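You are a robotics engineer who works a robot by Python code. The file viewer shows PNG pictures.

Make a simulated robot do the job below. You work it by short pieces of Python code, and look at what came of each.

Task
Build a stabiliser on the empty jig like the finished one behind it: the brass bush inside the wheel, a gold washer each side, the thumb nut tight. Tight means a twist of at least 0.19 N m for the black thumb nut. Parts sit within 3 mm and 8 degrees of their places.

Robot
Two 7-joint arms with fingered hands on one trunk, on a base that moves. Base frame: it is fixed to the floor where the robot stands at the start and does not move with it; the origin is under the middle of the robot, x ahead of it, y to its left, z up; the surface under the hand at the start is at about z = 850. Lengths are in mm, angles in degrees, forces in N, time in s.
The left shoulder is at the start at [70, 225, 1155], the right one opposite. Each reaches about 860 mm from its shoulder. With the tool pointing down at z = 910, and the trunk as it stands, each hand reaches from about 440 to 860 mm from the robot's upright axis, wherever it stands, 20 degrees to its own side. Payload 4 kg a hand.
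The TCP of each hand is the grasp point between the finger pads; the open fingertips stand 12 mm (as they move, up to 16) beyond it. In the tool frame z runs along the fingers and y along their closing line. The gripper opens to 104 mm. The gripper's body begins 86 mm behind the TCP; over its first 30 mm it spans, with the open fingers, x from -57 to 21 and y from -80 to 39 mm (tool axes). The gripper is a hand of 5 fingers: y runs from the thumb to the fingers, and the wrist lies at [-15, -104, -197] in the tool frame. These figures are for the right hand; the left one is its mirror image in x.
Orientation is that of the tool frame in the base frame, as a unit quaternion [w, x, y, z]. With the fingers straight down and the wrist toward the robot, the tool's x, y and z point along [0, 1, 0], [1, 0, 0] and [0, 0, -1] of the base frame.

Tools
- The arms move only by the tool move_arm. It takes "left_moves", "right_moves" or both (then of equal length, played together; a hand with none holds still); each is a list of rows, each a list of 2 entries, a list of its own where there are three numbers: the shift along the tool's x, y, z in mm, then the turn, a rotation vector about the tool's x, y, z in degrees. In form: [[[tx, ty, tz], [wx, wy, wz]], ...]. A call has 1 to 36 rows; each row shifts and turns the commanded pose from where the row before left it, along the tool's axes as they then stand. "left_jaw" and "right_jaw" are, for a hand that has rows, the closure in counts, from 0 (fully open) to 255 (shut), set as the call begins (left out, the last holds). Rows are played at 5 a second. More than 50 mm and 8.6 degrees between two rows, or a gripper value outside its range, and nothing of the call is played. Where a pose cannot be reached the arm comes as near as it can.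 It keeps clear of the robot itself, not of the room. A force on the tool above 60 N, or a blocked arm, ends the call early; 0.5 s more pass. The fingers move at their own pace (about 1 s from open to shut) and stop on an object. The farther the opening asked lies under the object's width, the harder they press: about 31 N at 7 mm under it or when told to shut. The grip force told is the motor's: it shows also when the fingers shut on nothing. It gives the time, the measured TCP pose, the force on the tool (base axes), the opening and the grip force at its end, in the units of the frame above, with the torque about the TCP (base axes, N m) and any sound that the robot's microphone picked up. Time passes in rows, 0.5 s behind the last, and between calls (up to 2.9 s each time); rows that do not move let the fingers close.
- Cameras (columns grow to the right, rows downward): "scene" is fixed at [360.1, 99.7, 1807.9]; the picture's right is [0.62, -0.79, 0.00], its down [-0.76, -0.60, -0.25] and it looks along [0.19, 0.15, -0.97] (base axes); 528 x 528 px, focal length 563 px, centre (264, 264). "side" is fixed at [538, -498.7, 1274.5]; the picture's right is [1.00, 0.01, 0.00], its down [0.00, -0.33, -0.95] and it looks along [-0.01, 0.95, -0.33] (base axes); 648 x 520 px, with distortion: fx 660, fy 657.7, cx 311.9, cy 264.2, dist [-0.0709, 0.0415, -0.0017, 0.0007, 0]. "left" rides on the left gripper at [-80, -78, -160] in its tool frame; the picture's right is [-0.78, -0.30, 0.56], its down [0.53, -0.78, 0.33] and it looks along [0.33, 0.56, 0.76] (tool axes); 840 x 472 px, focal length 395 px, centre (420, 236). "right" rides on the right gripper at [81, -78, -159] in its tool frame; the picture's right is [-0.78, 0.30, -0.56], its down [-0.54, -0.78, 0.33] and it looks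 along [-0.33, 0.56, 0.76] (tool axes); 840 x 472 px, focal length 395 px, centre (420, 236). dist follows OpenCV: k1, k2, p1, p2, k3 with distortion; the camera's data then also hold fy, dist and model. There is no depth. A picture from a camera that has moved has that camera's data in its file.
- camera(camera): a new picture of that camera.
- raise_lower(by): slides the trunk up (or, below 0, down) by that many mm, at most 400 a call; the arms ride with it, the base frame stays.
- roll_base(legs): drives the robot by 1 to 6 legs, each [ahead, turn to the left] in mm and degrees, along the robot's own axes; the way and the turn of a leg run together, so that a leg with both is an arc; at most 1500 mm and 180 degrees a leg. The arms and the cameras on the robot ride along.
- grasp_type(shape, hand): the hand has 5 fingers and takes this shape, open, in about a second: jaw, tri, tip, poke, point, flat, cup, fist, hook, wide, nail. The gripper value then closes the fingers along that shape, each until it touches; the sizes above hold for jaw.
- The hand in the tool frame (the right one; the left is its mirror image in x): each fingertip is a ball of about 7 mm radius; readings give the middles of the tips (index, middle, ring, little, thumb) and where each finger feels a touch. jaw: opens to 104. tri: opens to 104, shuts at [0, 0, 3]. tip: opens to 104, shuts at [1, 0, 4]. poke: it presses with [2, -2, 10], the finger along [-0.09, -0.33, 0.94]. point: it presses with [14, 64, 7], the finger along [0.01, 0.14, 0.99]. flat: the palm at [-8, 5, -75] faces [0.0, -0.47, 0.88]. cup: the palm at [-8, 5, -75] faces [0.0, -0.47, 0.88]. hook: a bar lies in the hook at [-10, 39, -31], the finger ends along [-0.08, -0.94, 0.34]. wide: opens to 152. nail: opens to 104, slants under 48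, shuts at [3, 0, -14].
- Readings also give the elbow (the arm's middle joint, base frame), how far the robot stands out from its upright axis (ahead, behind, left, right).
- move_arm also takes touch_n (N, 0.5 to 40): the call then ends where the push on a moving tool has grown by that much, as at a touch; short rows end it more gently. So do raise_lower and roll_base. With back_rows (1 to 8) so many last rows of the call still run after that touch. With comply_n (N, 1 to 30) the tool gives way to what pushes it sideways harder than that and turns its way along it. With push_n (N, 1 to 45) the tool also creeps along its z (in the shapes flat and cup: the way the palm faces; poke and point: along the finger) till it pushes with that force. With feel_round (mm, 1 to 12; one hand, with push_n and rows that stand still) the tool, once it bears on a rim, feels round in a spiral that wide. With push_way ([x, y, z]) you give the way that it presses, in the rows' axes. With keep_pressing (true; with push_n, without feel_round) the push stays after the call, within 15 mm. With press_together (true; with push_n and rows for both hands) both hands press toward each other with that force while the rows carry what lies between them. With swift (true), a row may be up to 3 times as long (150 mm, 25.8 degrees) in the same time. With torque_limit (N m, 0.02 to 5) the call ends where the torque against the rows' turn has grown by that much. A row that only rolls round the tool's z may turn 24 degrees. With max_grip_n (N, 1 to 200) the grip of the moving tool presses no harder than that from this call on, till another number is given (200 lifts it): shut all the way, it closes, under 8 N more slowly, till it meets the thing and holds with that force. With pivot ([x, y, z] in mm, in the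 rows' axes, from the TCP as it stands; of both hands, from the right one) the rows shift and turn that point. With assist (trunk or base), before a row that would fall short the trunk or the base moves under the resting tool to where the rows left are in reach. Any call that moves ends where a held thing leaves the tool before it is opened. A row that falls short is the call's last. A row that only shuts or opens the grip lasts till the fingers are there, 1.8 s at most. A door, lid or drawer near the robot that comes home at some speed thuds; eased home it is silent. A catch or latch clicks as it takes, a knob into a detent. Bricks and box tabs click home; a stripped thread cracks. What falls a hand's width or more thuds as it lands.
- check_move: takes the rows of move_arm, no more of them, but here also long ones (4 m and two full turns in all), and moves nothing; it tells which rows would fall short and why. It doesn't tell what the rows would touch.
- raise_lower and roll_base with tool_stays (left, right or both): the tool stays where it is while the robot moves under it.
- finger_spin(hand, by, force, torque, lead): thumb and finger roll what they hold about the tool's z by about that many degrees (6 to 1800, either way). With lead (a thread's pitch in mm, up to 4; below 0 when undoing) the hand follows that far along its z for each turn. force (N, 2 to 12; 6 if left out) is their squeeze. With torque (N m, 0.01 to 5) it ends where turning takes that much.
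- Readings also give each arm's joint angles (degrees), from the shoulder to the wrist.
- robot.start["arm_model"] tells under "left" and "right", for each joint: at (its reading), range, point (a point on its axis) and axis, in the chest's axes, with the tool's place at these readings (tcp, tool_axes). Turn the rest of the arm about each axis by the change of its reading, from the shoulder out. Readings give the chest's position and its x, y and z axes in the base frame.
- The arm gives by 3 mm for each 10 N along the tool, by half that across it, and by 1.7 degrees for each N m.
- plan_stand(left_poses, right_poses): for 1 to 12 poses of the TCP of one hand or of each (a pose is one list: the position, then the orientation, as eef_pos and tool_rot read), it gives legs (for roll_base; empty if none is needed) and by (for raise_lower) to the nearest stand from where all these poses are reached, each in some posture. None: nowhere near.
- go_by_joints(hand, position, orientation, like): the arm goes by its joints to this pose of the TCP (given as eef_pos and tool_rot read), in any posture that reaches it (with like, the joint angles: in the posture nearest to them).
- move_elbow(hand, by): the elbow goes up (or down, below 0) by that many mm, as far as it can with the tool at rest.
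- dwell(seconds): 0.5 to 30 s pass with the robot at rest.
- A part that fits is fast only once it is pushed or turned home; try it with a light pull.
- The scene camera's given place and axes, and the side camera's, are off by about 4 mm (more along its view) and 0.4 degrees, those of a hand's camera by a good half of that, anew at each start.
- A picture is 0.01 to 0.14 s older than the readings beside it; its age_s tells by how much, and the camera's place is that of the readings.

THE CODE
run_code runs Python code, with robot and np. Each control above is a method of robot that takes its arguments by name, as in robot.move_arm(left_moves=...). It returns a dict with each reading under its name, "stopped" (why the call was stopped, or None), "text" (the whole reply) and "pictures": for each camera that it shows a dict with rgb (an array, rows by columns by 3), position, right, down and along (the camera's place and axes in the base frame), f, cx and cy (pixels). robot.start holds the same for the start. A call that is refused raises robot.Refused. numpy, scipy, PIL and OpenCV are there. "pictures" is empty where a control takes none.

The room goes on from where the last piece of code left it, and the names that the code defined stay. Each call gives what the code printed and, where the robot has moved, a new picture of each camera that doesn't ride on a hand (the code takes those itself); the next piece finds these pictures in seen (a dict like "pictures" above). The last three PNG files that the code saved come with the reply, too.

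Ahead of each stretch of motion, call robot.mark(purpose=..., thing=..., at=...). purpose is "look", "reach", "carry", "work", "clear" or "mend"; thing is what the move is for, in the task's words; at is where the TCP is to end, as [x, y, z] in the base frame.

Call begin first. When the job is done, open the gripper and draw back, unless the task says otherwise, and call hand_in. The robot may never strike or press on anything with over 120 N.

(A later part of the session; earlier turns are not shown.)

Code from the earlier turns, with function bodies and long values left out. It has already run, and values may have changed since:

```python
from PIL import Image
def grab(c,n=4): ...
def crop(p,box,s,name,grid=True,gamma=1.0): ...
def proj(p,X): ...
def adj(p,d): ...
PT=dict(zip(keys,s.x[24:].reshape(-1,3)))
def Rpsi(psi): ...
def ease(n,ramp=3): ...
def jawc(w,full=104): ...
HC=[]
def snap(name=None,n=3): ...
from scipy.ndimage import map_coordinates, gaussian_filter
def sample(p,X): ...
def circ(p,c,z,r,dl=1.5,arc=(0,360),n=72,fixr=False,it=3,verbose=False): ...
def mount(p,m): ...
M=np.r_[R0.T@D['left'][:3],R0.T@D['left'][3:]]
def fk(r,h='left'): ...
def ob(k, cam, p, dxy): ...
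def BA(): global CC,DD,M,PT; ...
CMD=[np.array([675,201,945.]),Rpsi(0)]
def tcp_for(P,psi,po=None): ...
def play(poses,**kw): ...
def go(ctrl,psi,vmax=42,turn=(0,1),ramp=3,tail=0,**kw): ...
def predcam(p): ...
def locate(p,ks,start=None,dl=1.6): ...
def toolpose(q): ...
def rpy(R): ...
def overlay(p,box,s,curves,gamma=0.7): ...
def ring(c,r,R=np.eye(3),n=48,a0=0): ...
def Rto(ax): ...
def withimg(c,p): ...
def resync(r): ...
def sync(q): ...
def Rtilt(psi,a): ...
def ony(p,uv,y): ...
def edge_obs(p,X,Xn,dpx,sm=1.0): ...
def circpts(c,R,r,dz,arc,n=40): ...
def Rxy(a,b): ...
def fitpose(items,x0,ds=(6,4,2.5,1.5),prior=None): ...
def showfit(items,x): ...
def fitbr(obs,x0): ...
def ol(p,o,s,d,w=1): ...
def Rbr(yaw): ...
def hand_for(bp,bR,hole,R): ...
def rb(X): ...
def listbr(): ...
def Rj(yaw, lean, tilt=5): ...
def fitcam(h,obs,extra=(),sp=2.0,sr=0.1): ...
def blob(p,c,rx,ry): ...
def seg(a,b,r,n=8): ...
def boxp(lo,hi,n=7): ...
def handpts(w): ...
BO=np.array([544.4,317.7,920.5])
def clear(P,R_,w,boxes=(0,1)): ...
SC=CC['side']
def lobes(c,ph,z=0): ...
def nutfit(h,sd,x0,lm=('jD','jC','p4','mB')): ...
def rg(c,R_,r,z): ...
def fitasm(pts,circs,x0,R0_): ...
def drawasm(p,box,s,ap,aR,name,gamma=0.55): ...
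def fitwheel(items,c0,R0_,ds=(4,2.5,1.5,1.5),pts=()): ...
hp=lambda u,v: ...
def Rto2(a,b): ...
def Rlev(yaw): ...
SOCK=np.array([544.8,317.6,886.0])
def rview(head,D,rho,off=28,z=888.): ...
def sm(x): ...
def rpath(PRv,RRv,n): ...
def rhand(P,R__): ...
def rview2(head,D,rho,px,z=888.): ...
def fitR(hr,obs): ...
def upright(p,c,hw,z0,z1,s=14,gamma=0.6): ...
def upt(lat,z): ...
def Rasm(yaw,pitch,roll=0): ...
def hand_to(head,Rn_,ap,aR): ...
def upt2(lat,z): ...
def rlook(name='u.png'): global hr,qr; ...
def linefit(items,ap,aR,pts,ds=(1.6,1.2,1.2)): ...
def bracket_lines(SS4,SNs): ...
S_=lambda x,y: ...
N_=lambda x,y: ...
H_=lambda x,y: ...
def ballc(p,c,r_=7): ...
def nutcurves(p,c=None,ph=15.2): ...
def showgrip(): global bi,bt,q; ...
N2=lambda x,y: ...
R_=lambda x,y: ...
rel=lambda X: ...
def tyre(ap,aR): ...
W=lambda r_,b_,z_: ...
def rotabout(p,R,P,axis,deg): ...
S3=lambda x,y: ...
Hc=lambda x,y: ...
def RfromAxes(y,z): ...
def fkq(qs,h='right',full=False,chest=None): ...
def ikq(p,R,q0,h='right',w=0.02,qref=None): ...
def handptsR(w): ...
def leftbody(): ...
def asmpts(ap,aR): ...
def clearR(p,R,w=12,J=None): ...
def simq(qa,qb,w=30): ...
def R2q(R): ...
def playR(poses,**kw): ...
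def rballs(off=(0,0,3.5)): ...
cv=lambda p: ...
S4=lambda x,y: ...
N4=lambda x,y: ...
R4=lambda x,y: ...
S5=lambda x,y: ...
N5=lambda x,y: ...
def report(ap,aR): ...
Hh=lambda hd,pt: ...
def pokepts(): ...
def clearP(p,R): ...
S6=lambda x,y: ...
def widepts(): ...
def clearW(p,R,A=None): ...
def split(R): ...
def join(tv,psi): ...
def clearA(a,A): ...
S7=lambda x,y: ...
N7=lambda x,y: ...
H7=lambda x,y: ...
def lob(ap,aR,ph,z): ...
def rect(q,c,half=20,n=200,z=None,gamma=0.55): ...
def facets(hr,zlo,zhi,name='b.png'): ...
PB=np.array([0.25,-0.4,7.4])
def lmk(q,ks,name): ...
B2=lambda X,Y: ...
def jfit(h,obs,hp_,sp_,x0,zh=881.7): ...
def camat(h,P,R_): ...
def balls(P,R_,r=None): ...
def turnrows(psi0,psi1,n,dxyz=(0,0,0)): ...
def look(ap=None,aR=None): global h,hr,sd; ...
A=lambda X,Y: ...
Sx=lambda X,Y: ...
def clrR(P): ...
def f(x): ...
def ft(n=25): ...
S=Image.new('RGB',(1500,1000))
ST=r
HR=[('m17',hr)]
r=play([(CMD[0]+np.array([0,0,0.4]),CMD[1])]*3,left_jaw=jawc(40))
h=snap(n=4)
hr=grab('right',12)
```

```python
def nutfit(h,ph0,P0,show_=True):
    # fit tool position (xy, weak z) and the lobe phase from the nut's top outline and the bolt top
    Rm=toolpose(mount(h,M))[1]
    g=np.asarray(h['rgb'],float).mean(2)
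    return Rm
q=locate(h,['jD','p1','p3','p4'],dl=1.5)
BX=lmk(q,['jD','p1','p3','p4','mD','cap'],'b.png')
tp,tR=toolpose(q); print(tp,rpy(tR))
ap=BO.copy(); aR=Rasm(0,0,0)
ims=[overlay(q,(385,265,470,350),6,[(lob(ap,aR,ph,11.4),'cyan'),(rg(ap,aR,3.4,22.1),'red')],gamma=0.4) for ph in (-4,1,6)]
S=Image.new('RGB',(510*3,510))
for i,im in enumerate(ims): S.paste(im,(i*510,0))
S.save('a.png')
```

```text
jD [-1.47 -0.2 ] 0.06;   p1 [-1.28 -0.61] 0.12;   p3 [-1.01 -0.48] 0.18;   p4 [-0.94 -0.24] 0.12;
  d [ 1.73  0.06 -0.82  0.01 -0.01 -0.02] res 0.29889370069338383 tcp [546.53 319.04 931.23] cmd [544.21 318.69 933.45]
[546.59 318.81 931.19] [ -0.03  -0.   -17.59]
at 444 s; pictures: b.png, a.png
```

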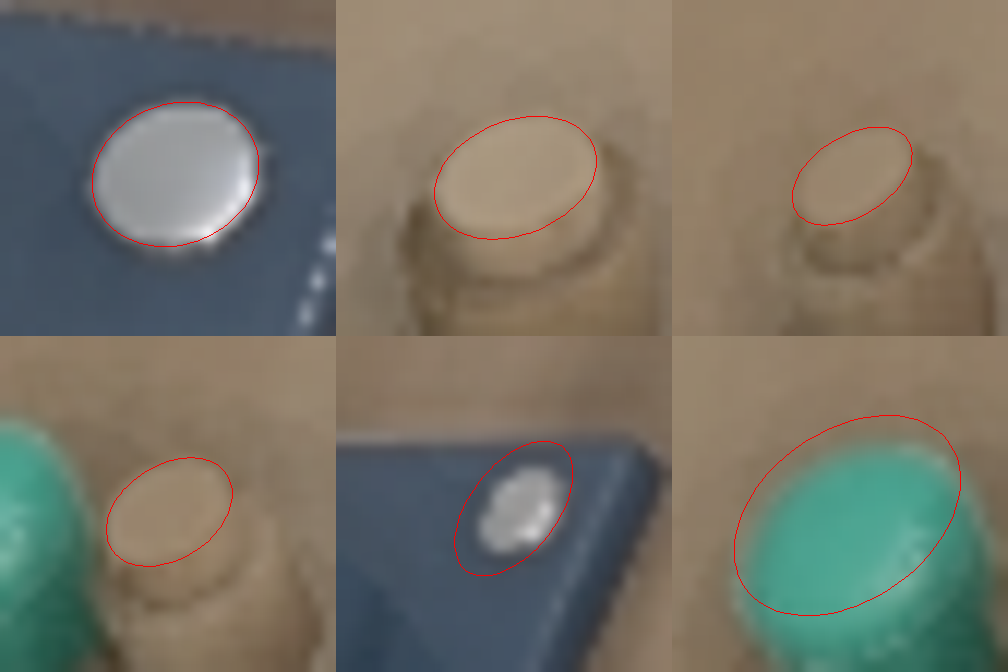

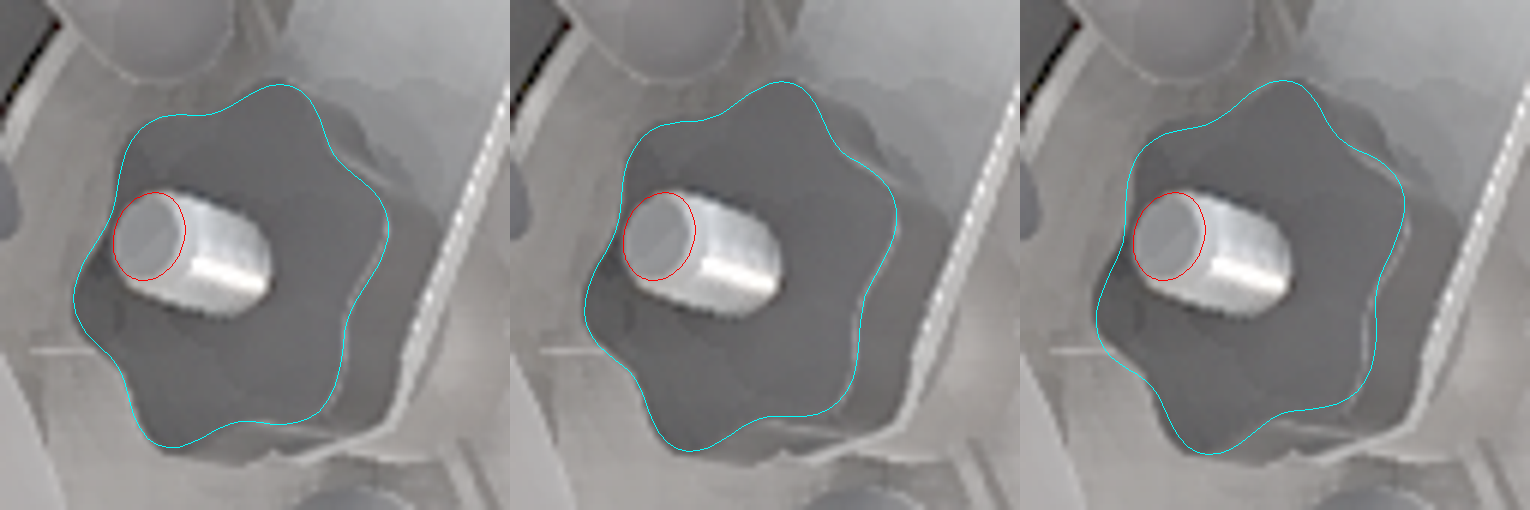

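```python
CMD[0]=tp.copy(); CMD[1]=Rpsi(-17.5)
nutc=np.array([544.5,317.5,928.2]); Rn=Rpsi(90)
P1=nutc-Rn@PB+np.array([0,0,2.5]); print(P1)
robot.mark(purpose='reach',thing='black thumb nut',at=[float(v) for v in P1])
ps=[(CMD[0]*0.4+P1*0.6,Rpsi(-17.5)),(P1,Rpsi(-12))]+[(P1,Rpsi(a_)) for a_ in (2,22,44,66,82,90,90)]
r=play(ps)
h=snap(n=4); Image.fromarray(h['rgb']).resize((1680,944),Image.BICUBIC).save('b.png')
q=mount(h,M); print({k:np.round(proj(q,PT[k])) for k in ('jA','jB','jC','jD')})
crop(h,(375,245,475,375),7,'a.png',gamma=0.4)
```

```text
[544.75 317.9  938.1 ]
t 445.8 stop None | pos [544.3 317.5 939.6] rpy [ 0.23 -0.   90.11] F [0.2, 0.7, -0.3] T [0.0, 0.0, 0.01] w 41.7 gf 0.1
    left_fingertips: [[0.2, 27.2, 4.2], [7.9, -3.9, -46.7], [25.0, -8.1, -55.8], [36.3, -8.3, -62.4], [0.0, -26.8, 2.1]]
    left joints allow a turn about the tool's z of: [290.0, -50.0]
   cmd [544.75 317.9  938.1 ] fk [543.98 316.84 939.23]
{'jA': array([479., 260.]), 'jB': array([429., 328.]), 'jC': array([671., 406.]), 'jD': array([593., 501.])}
at 446 s; pictures: scene, side, b.png, a.png
```

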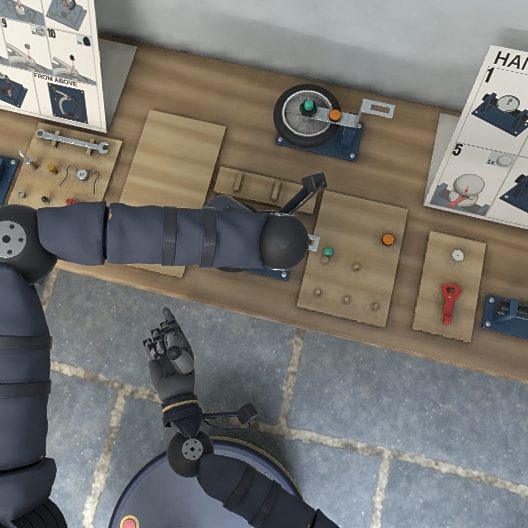

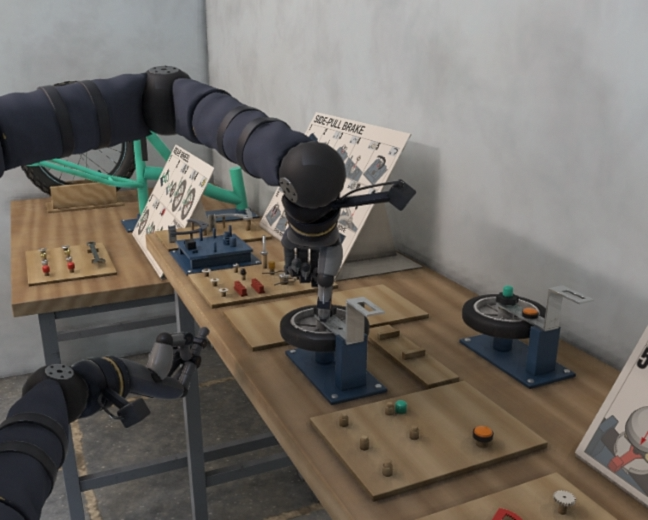

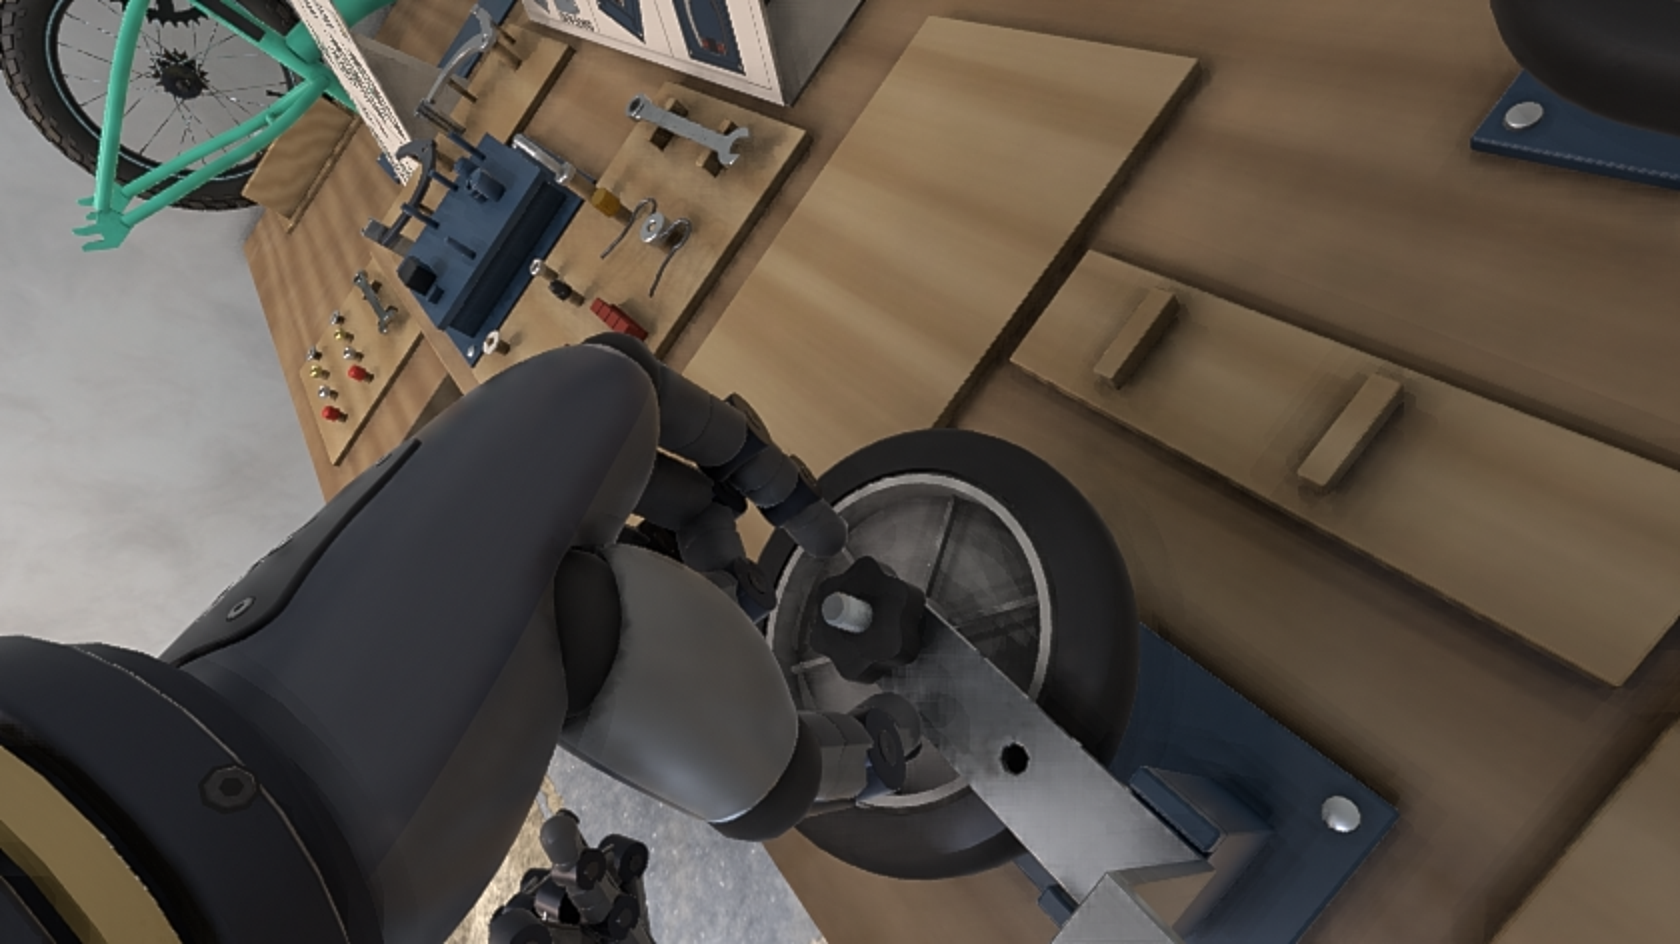

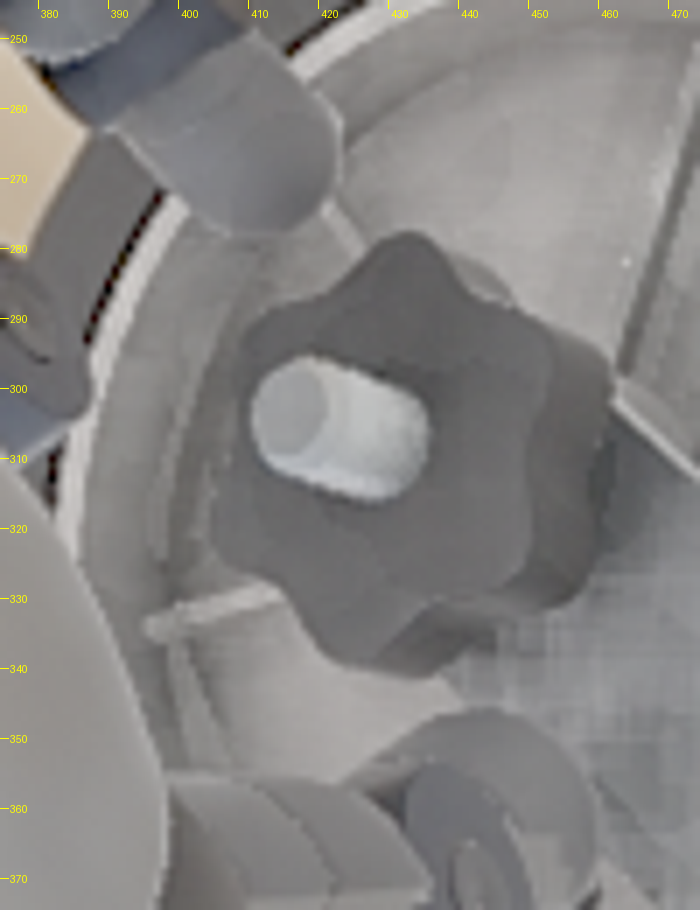

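```python
aR=Rasm(-66.2,0,0); ap=BO.copy()
obs=[(PT['jC'],B2(1341,814)),(PT['mB'],B2(1523,115)),(ap+aR@[48,0,0],B2(1015,759)),(ap+aR@[0,0,22.1],np.array([375+289/7-.5,245+407/7-.5]))]
q=fitcam(h,obs); tp,tR=toolpose(q); print(tp,rpy(tR))
bl=balls(tp,tR); print([np.round(b_-nutc,1) for b_ in bl])
overlay(q,(375,245,475,375),7,[(lob(ap,np.eye(3),0,11.4),'cyan'),(lob(ap,np.eye(3),0,3.4),'blue'),(rg(ap,aR,3.4,22.1),'red')]+[(ballc(q,b_),'yellow') for b_ in bl],gamma=0.4).save('b.png')
sd=withimg(SC,grab('side',10)); overlay(sd,(295,275,365,335),12,[(lob(ap,np.eye(3),0,11.4),'cyan'),(ballc(sd,bl[1]),'yellow')],gamma=0.45).save('c.png')
hr=grab('right',12); qr_=dict(hr); 
upright(hr,SOCK+np.array([1.5,-1.7,0]),40,910,965,s=14,gamma=0.5)[0].save('a.png')
```

```text
d [-0.18 -0.01 -1.13 -0.03 -0.02 -0.06] res [ 0.4 -0.7  0.4  0.4 -1.4 -0.3 -0.   0.9]
[543.57 316.76 938.7 ] [ 0.13 -0.   90.03]
[array([-1.2, 27. ,  2.6]), array([ -0.9, -27. ,   4.7])]
at 446 s; pictures: b.png, c.png, a.png
```

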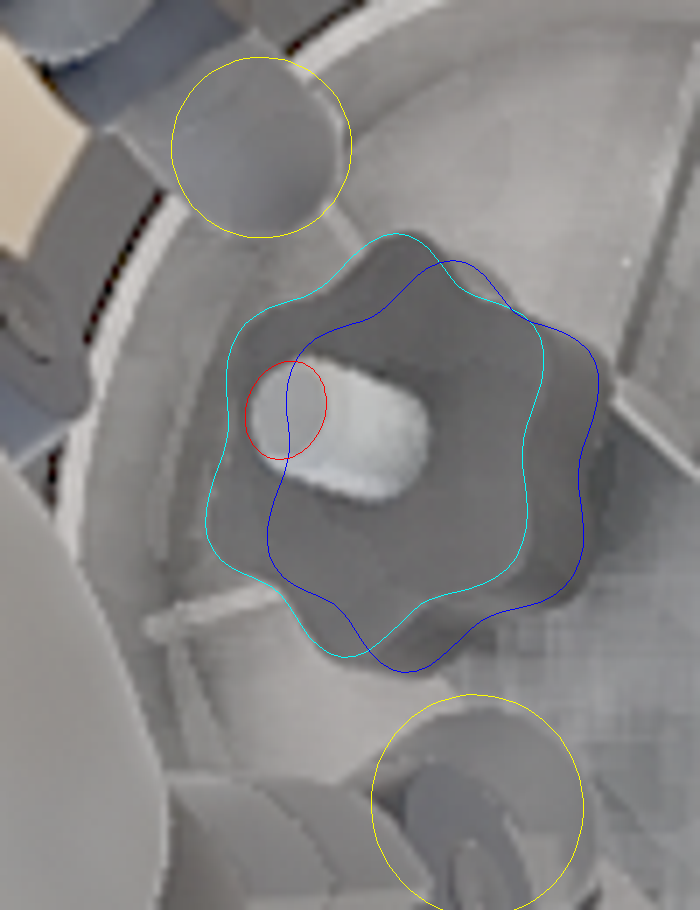

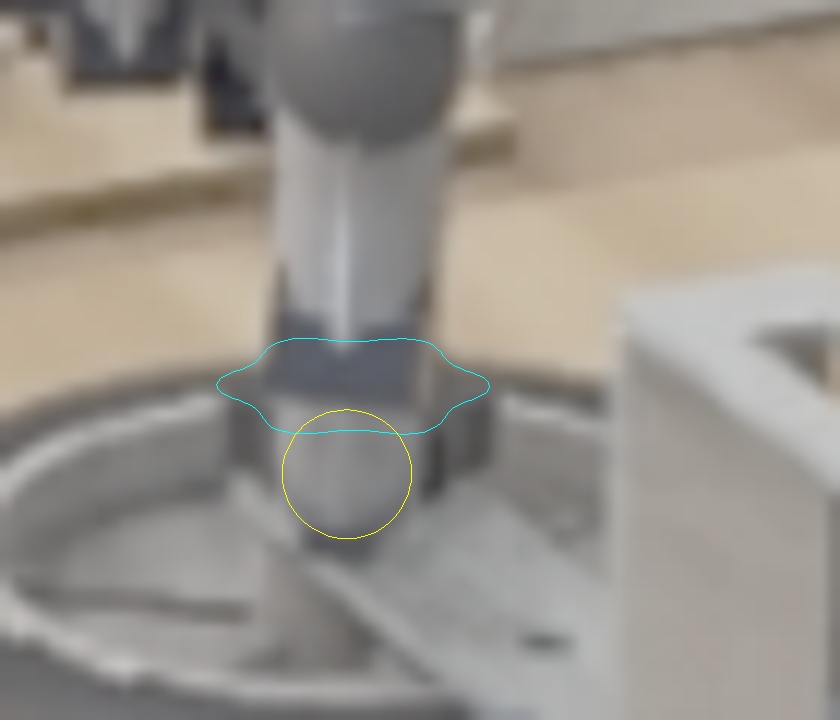

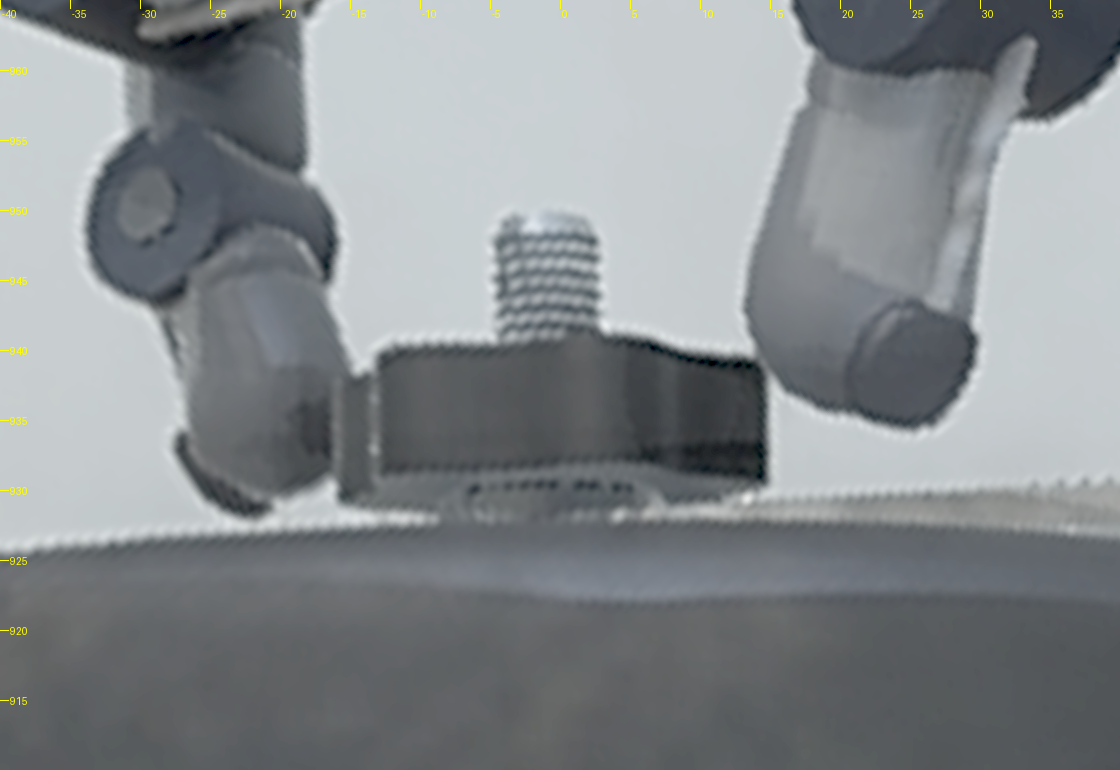

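```python
HR.append(('open90',hr))
CMD[0]=tp.copy()
P1=CMD[0]+np.array([1.2,0.1,-3.2])
r=play([(CMD[0]*0.5+P1*0.5,CMD[1]),(P1,CMD[1]),(P1,CMD[1])],left_jaw=jawc(35))
r=play([(P1,CMD[1])]*5,left_jaw=jawc(14),max_grip_n=12)
def rl(tag):
    global hr
    hr=grab('right',16); HR.append((tag,hr))
    a=upright(hr,SOCK+np.array([1.5,-1.7,0]),30,925,956,s=18,gamma=0.55)[0]; b=upright(hr,SOCK+np.array([1.5,-1.7,0]),30,888,900,s=18,gamma=0.55)[0]
    S=Image.new('RGB',(a.width,a.height+b.height)); S.paste(a,(0,0)); S.paste(b,(0,a.height)); return S
rl('grip90').save('a.png')
```

```text
t 446.8 stop None | pos [545.7 317.6 935.6] rpy [ 0.34 -0.11 90.  ] F [-0.4, -0.4, 0.2] T [-0.03, -0.02, 0.01] w 33.4 gf 0.1
    left_fingertips: [[0.4, 24.7, 4.7], [9.1, -4.5, -48.7], [24.6, -7.3, -55.9], [36.8, -8.9, -62.0], [0.7, -24.9, 3.2]]
    left joints allow a turn about the tool's z of: [290.0, -50.0]
   cmd [544.77 316.86 935.5 ] fk [546.98 316.24 936.38]
t 448.4 stop None | pos [545.2 317.8 935.6] rpy [ 0.34 -0.11 90.11] F [-0.3, 0.8, 0.4] T [0.05, -0.01, 0.07] w 20.4 gf 12.4
    left_mean force: [-0.47, 0.38, 0.48]
    left_fingertips: [[0.0, 17.3, 4.9], [9.3, -4.3, -55.9], [25.6, -6.3, -62.7], [34.7, -7.3, -68.1], [-1.0, -17.2, 2.2]]
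    left_touch: [[-0.1, 16.4, 4.4], -, -, -, [-0.2, -14.4, 2.3]]
    left joints allow a turn about the tool's z of: [290.0, -50.0]
   cmd [544.77 316.86 935.5 ] fk [546.39 315.77 935.97]
at 448 s; pictures: scene, side, a.png
```

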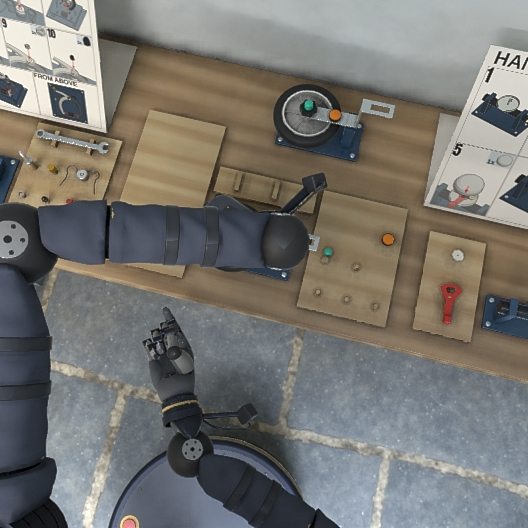

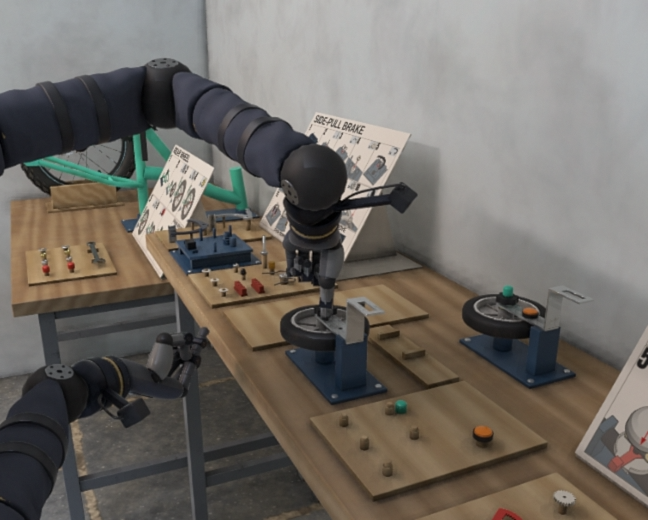

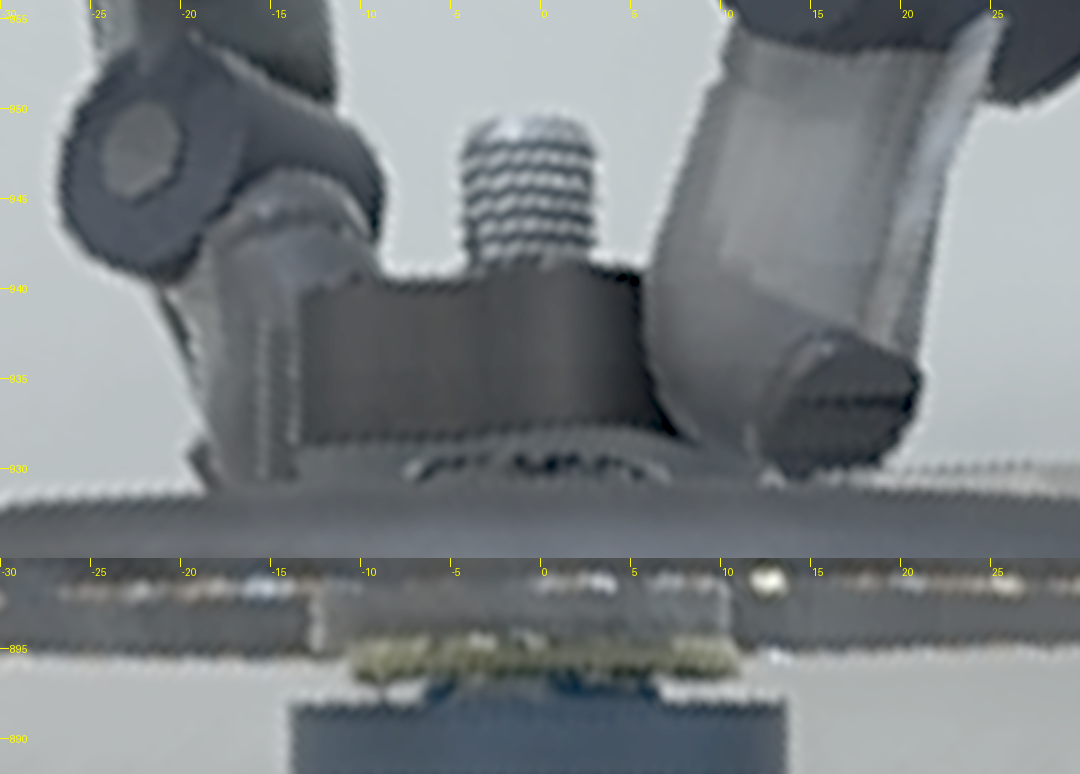

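```python
robot.mark(purpose='work',thing='black thumb nut',at=[float(v) for v in CMD[0]])
PB=np.array([0.0,0.0,7.4])
ims=[]; psi=90
for k in range(4):
    ps=turnrows(psi,psi-15,3,(0,0,-0.4 if k<2 else 0)); psi-=15
    r=play(ps+[ps[-1]],torque_limit=0.16)
    ims.append(rl('g%d'%psi))
    if r['stopped'] or r['left_ft_torque'][2]>0.24: break
S=Image.new('RGB',(2160,1548))
for i,im in enumerate(ims): S.paste(im,((i%2)*1080,(i//2)*774))
S.resize((1512,1084)).save('a.png')
```

```text
t 449.7 stop stopped in row 4 (left hand): the torque grew by the amount asked; the commanded pose is now the measured one | pos [543.8 317.9 936.1] rpy [ 0.23  0.03 76.56] F [-1.7, 1.0, 0.3] T [0.06, 0.03, 0.21] w 20.1 gf 12.3
    left_fingertips: [[0.0, 17.3, 4.9], [9.1, -1.9, -57.7], [25.5, -4.3, -65.5], [37.1, -5.9, -72.0], [-5.0, -16.3, 1.9]]
    left_touch: [[0.1, 17.1, 4.2], -, -, -, [-4.0, -14.7, 2.7]]
    left joints allow a turn about the tool's z of: [270.0, -60.0]
    stopped in row 4 (left hand): the torque grew by the amount asked; the commanded pose is now the measured one
   cmd [544.77 316.86 935.1 ] fk [545.35 317.27 936.26]
at 450 s; pictures: scene, side, a.png
```

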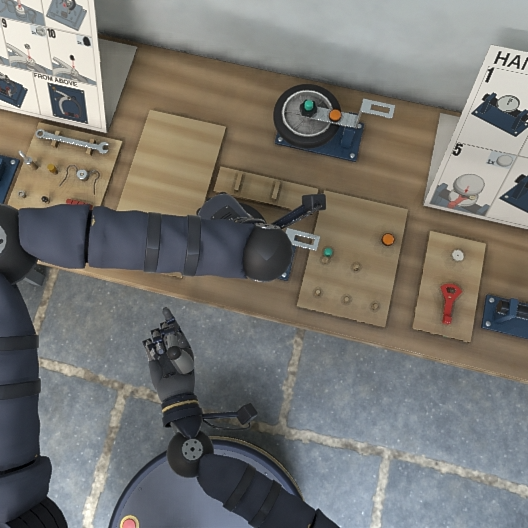

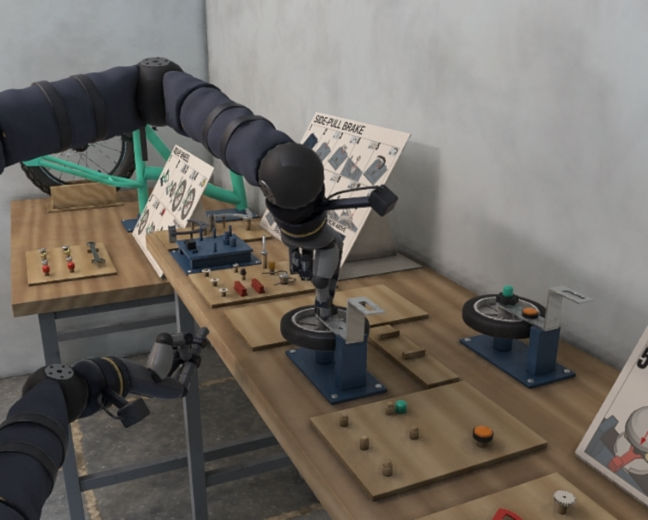

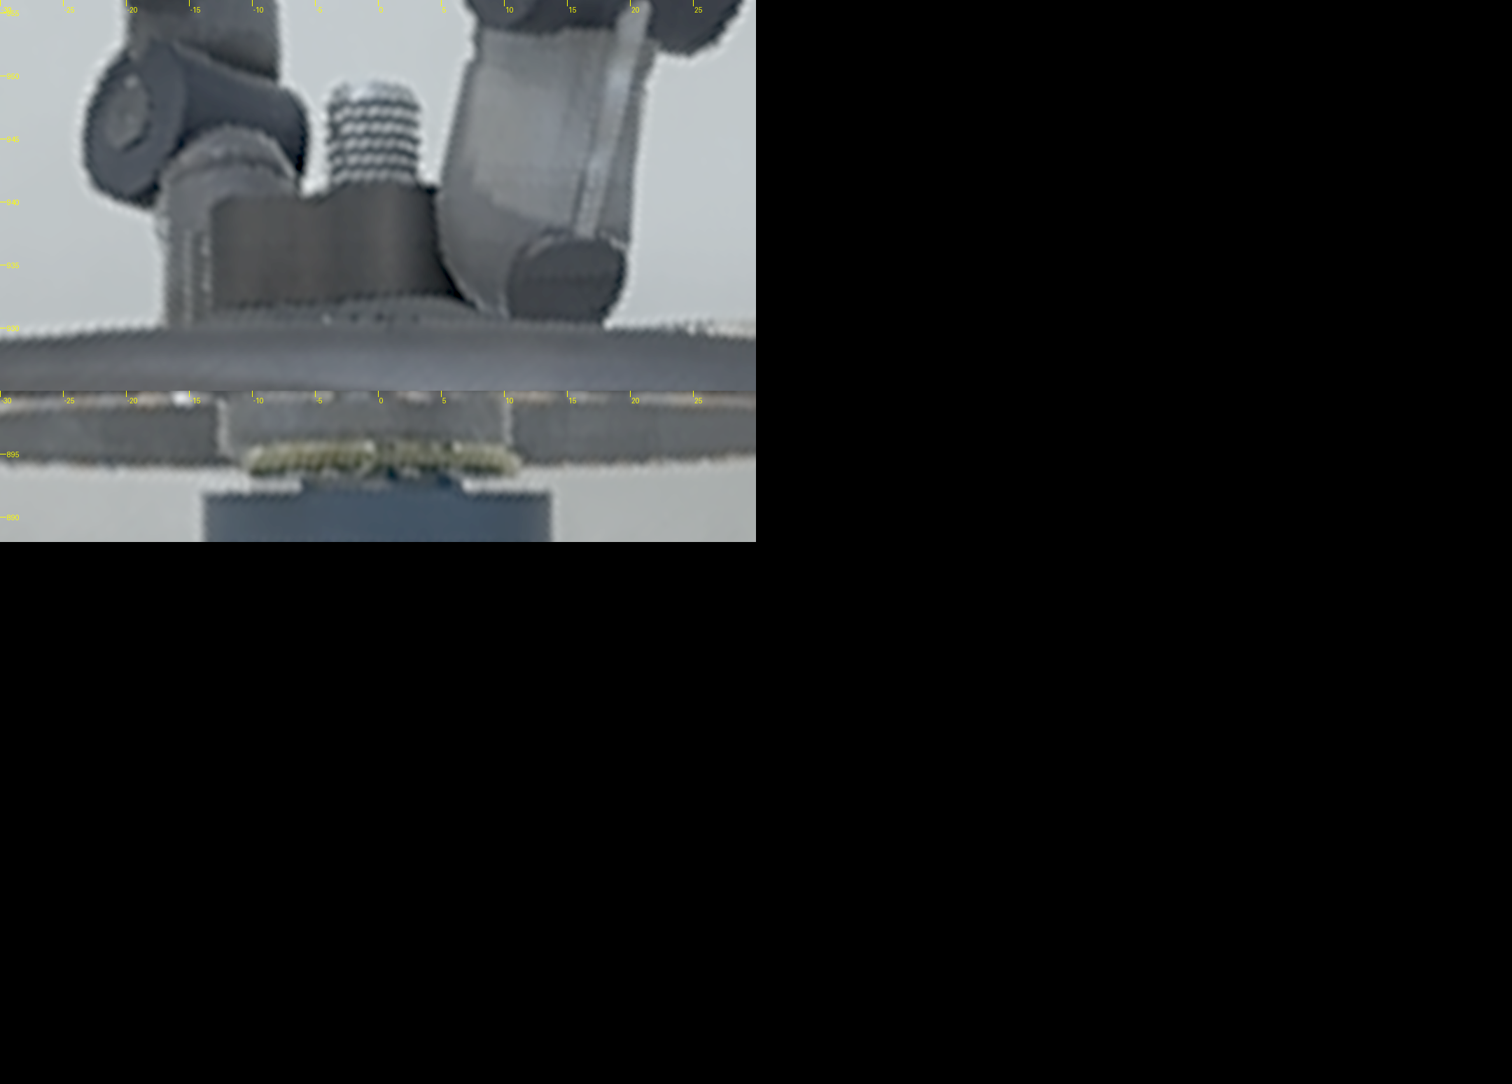

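```python
h=snap(n=4)
aR=Rasm(-66.4,0,0); ap=BO.copy()
Image.fromarray(h['rgb']).resize((1680,944),Image.BICUBIC).save('c.png')
q=adj(mount(h,M),np.array([-0.2,0,-1.1,-0.03,-0.02,-0.06])); tp,tR=toolpose(q); bl=balls(tp,tR); print(tp,rpy(tR),[np.round(b_-nutc,1) for b_ in bl])
ims=[overlay(q,(385,255,470,375),6,[(lob(ap,np.eye(3),ph,11.4),'cyan'),(rg(ap,aR,3.4,22.1),'red')]+[(ballc(q,b_),'yellow') for b_ in bl],gamma=0.4) for ph in (-10,-5,0)]
S=Image.new('RGB',(510*3,720))
for i,im in enumerate(ims): S.paste(im,(i*510,0))
S.save('a.png')
sd=withimg(SC,grab('side',10)); crop(sd,(295,275,385,350),12,'b.png',gamma=0.5)
```

```text
[545.01 317.24 935.95] [ 0.12  0.12 76.62] [array([ 4.6, 17. , -0.9]), array([  1.7, -16.8,   2.2])]
at 450 s; pictures: c.png, a.png, b.png
```

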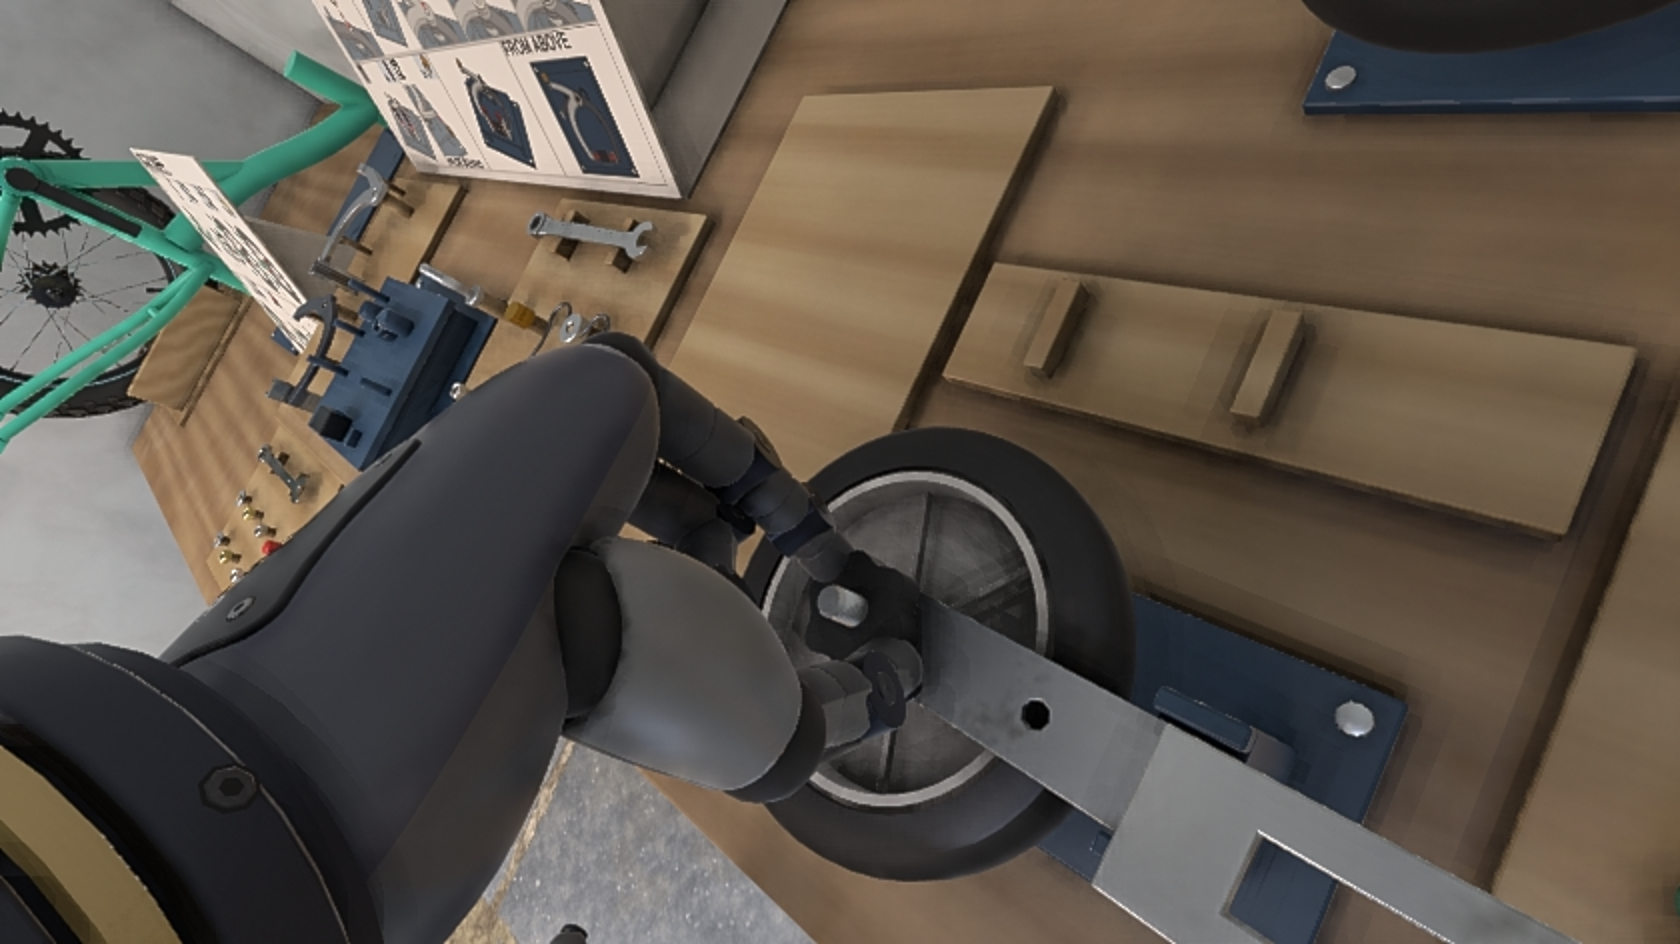

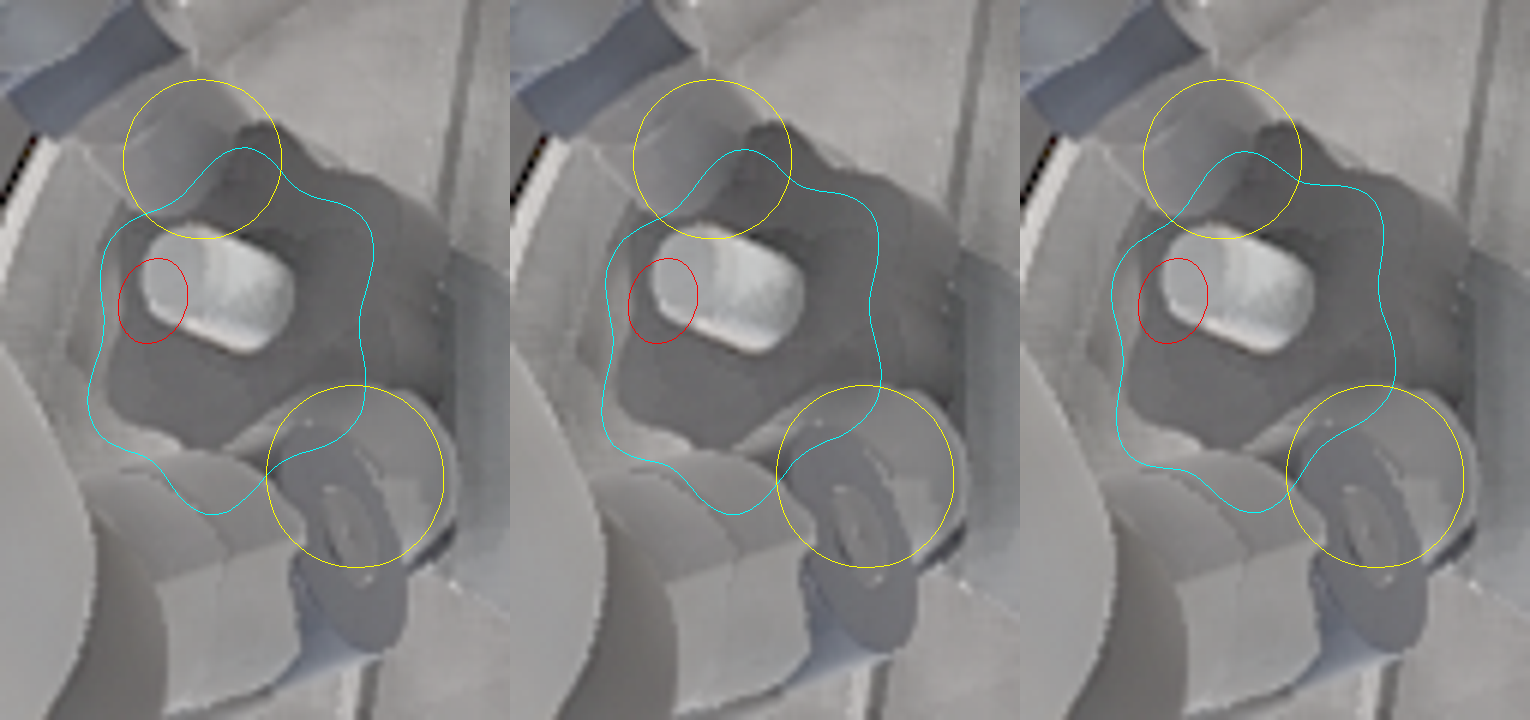

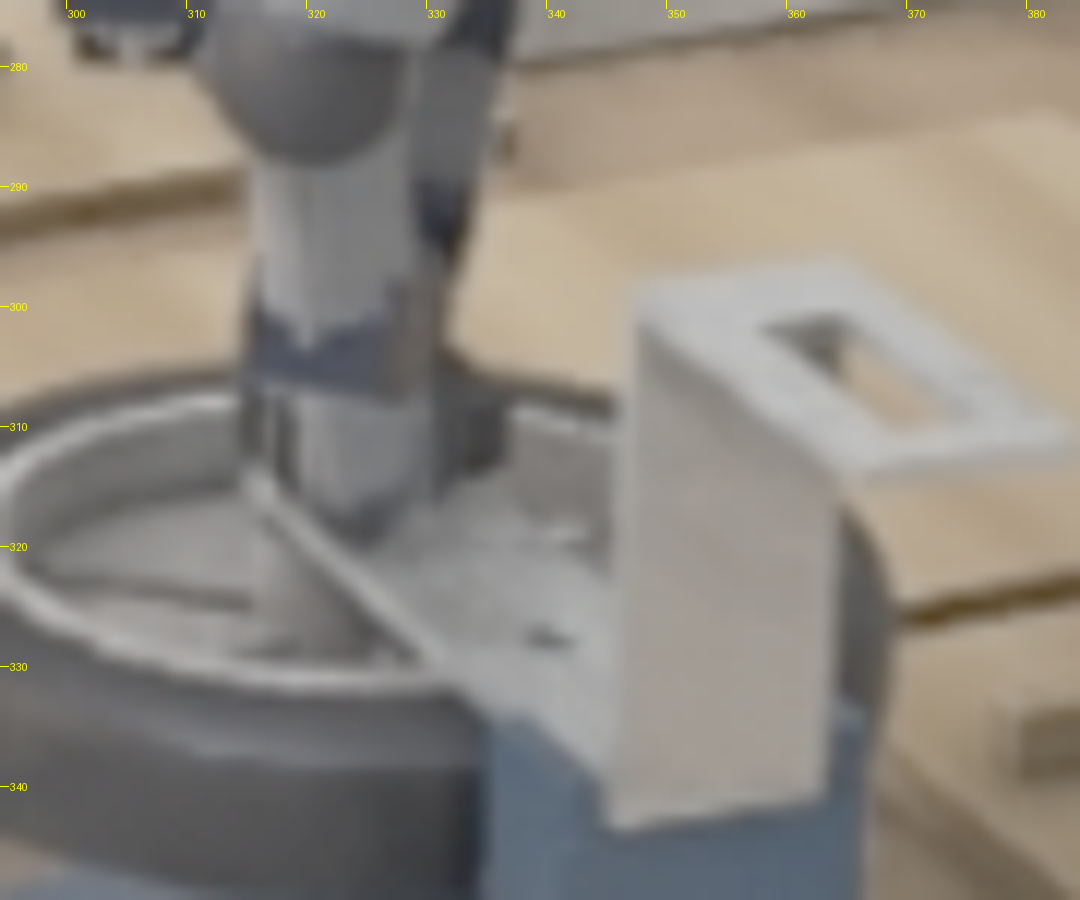

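```python
def boltimg(hr,s=40):
    im,a,_,_=upright(hr,SOCK+np.array([1.5,-1.7,0]),8,939,952,s=s,gamma=1.0); return a.astype(float).mean(2)
S=Image.new('RGB',(640*3,520*2))
for i,(tag,x) in enumerate(HR[:6]):
    g=boltimg(x); S.paste(Image.fromarray(np.clip(g*1.2,0,255).astype(np.uint8)),((i%3)*640,(i//3)*520))
    xs=(np.arange(g.shape[1])+.5)/40-8; zs=952-(np.arange(g.shape[0])+.5)/40
    row=g[(zs>942.5)&(zs<947.5)].mean(0); d=np.gradient(gaussian_filter(row,6)); xl=xs[np.argmin(np.where(xs<-2,d,9))]; xr=xs[np.argmax(np.where((xs>1.5)&(xs<5.5),d,-9))]; xc=(xl+xr)/2
    out=[]
    for dx in (-2.5,-1.25,0,1.25,2.5):
        col=g[:,np.abs(xs-xc-dx)<0.62].mean(1); m=(zs>942.3)&(zs<947.8); c=col[m]-col[m].mean()
        best=max((abs((c*np.exp(-2j*np.pi*zs[m]/p_)).sum()),p_) for p_ in np.arange(1.1,1.5,0.01))
        ph=np.degrees(np.angle((c*np.hanning(m.sum())*np.exp(-2j*np.pi*(zs[m]-945)/1.27)).sum())); out.append((round(best[1],2),round(ph)))
    print(tag,round(xl,2),round(xr,2),out)
S.resize((1440,780)).save('a.png')
```

```text
m17 -4.51 2.81 [(np.float64(1.24), 142), (np.float64(1.29), 109), (np.float64(1.32), 77), (np.float64(1.28), 93), (np.float64(1.26), 128)]
open -4.44 2.89 [(np.float64(1.25), 113), (np.float64(1.29), 84), (np.float64(1.33), 52), (np.float64(1.29), 66), (np.float64(1.26), 101)]
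open90 -4.56 2.76 [(np.float64(1.24), 87), (np.float64(1.28), 26), (np.float64(1.25), 14), (np.float64(1.28), 29), (np.float64(1.28), 75)]
grip90 -4.34 3.04 [(np.float64(1.27), 141), (np.float64(1.29), 86), (np.float64(1.28), 55), (np.float64(1.3), 85), (np.float64(1.27), 131)]
g75 -4.06 3.26 [(np.float64(1.24), 152), (np.float64(1.27), 112), (np.float64(1.27), 99), (np.float64(1.25), 110), (np.float64(1.27), 154)]
at 450 s; pictures: a.png
```

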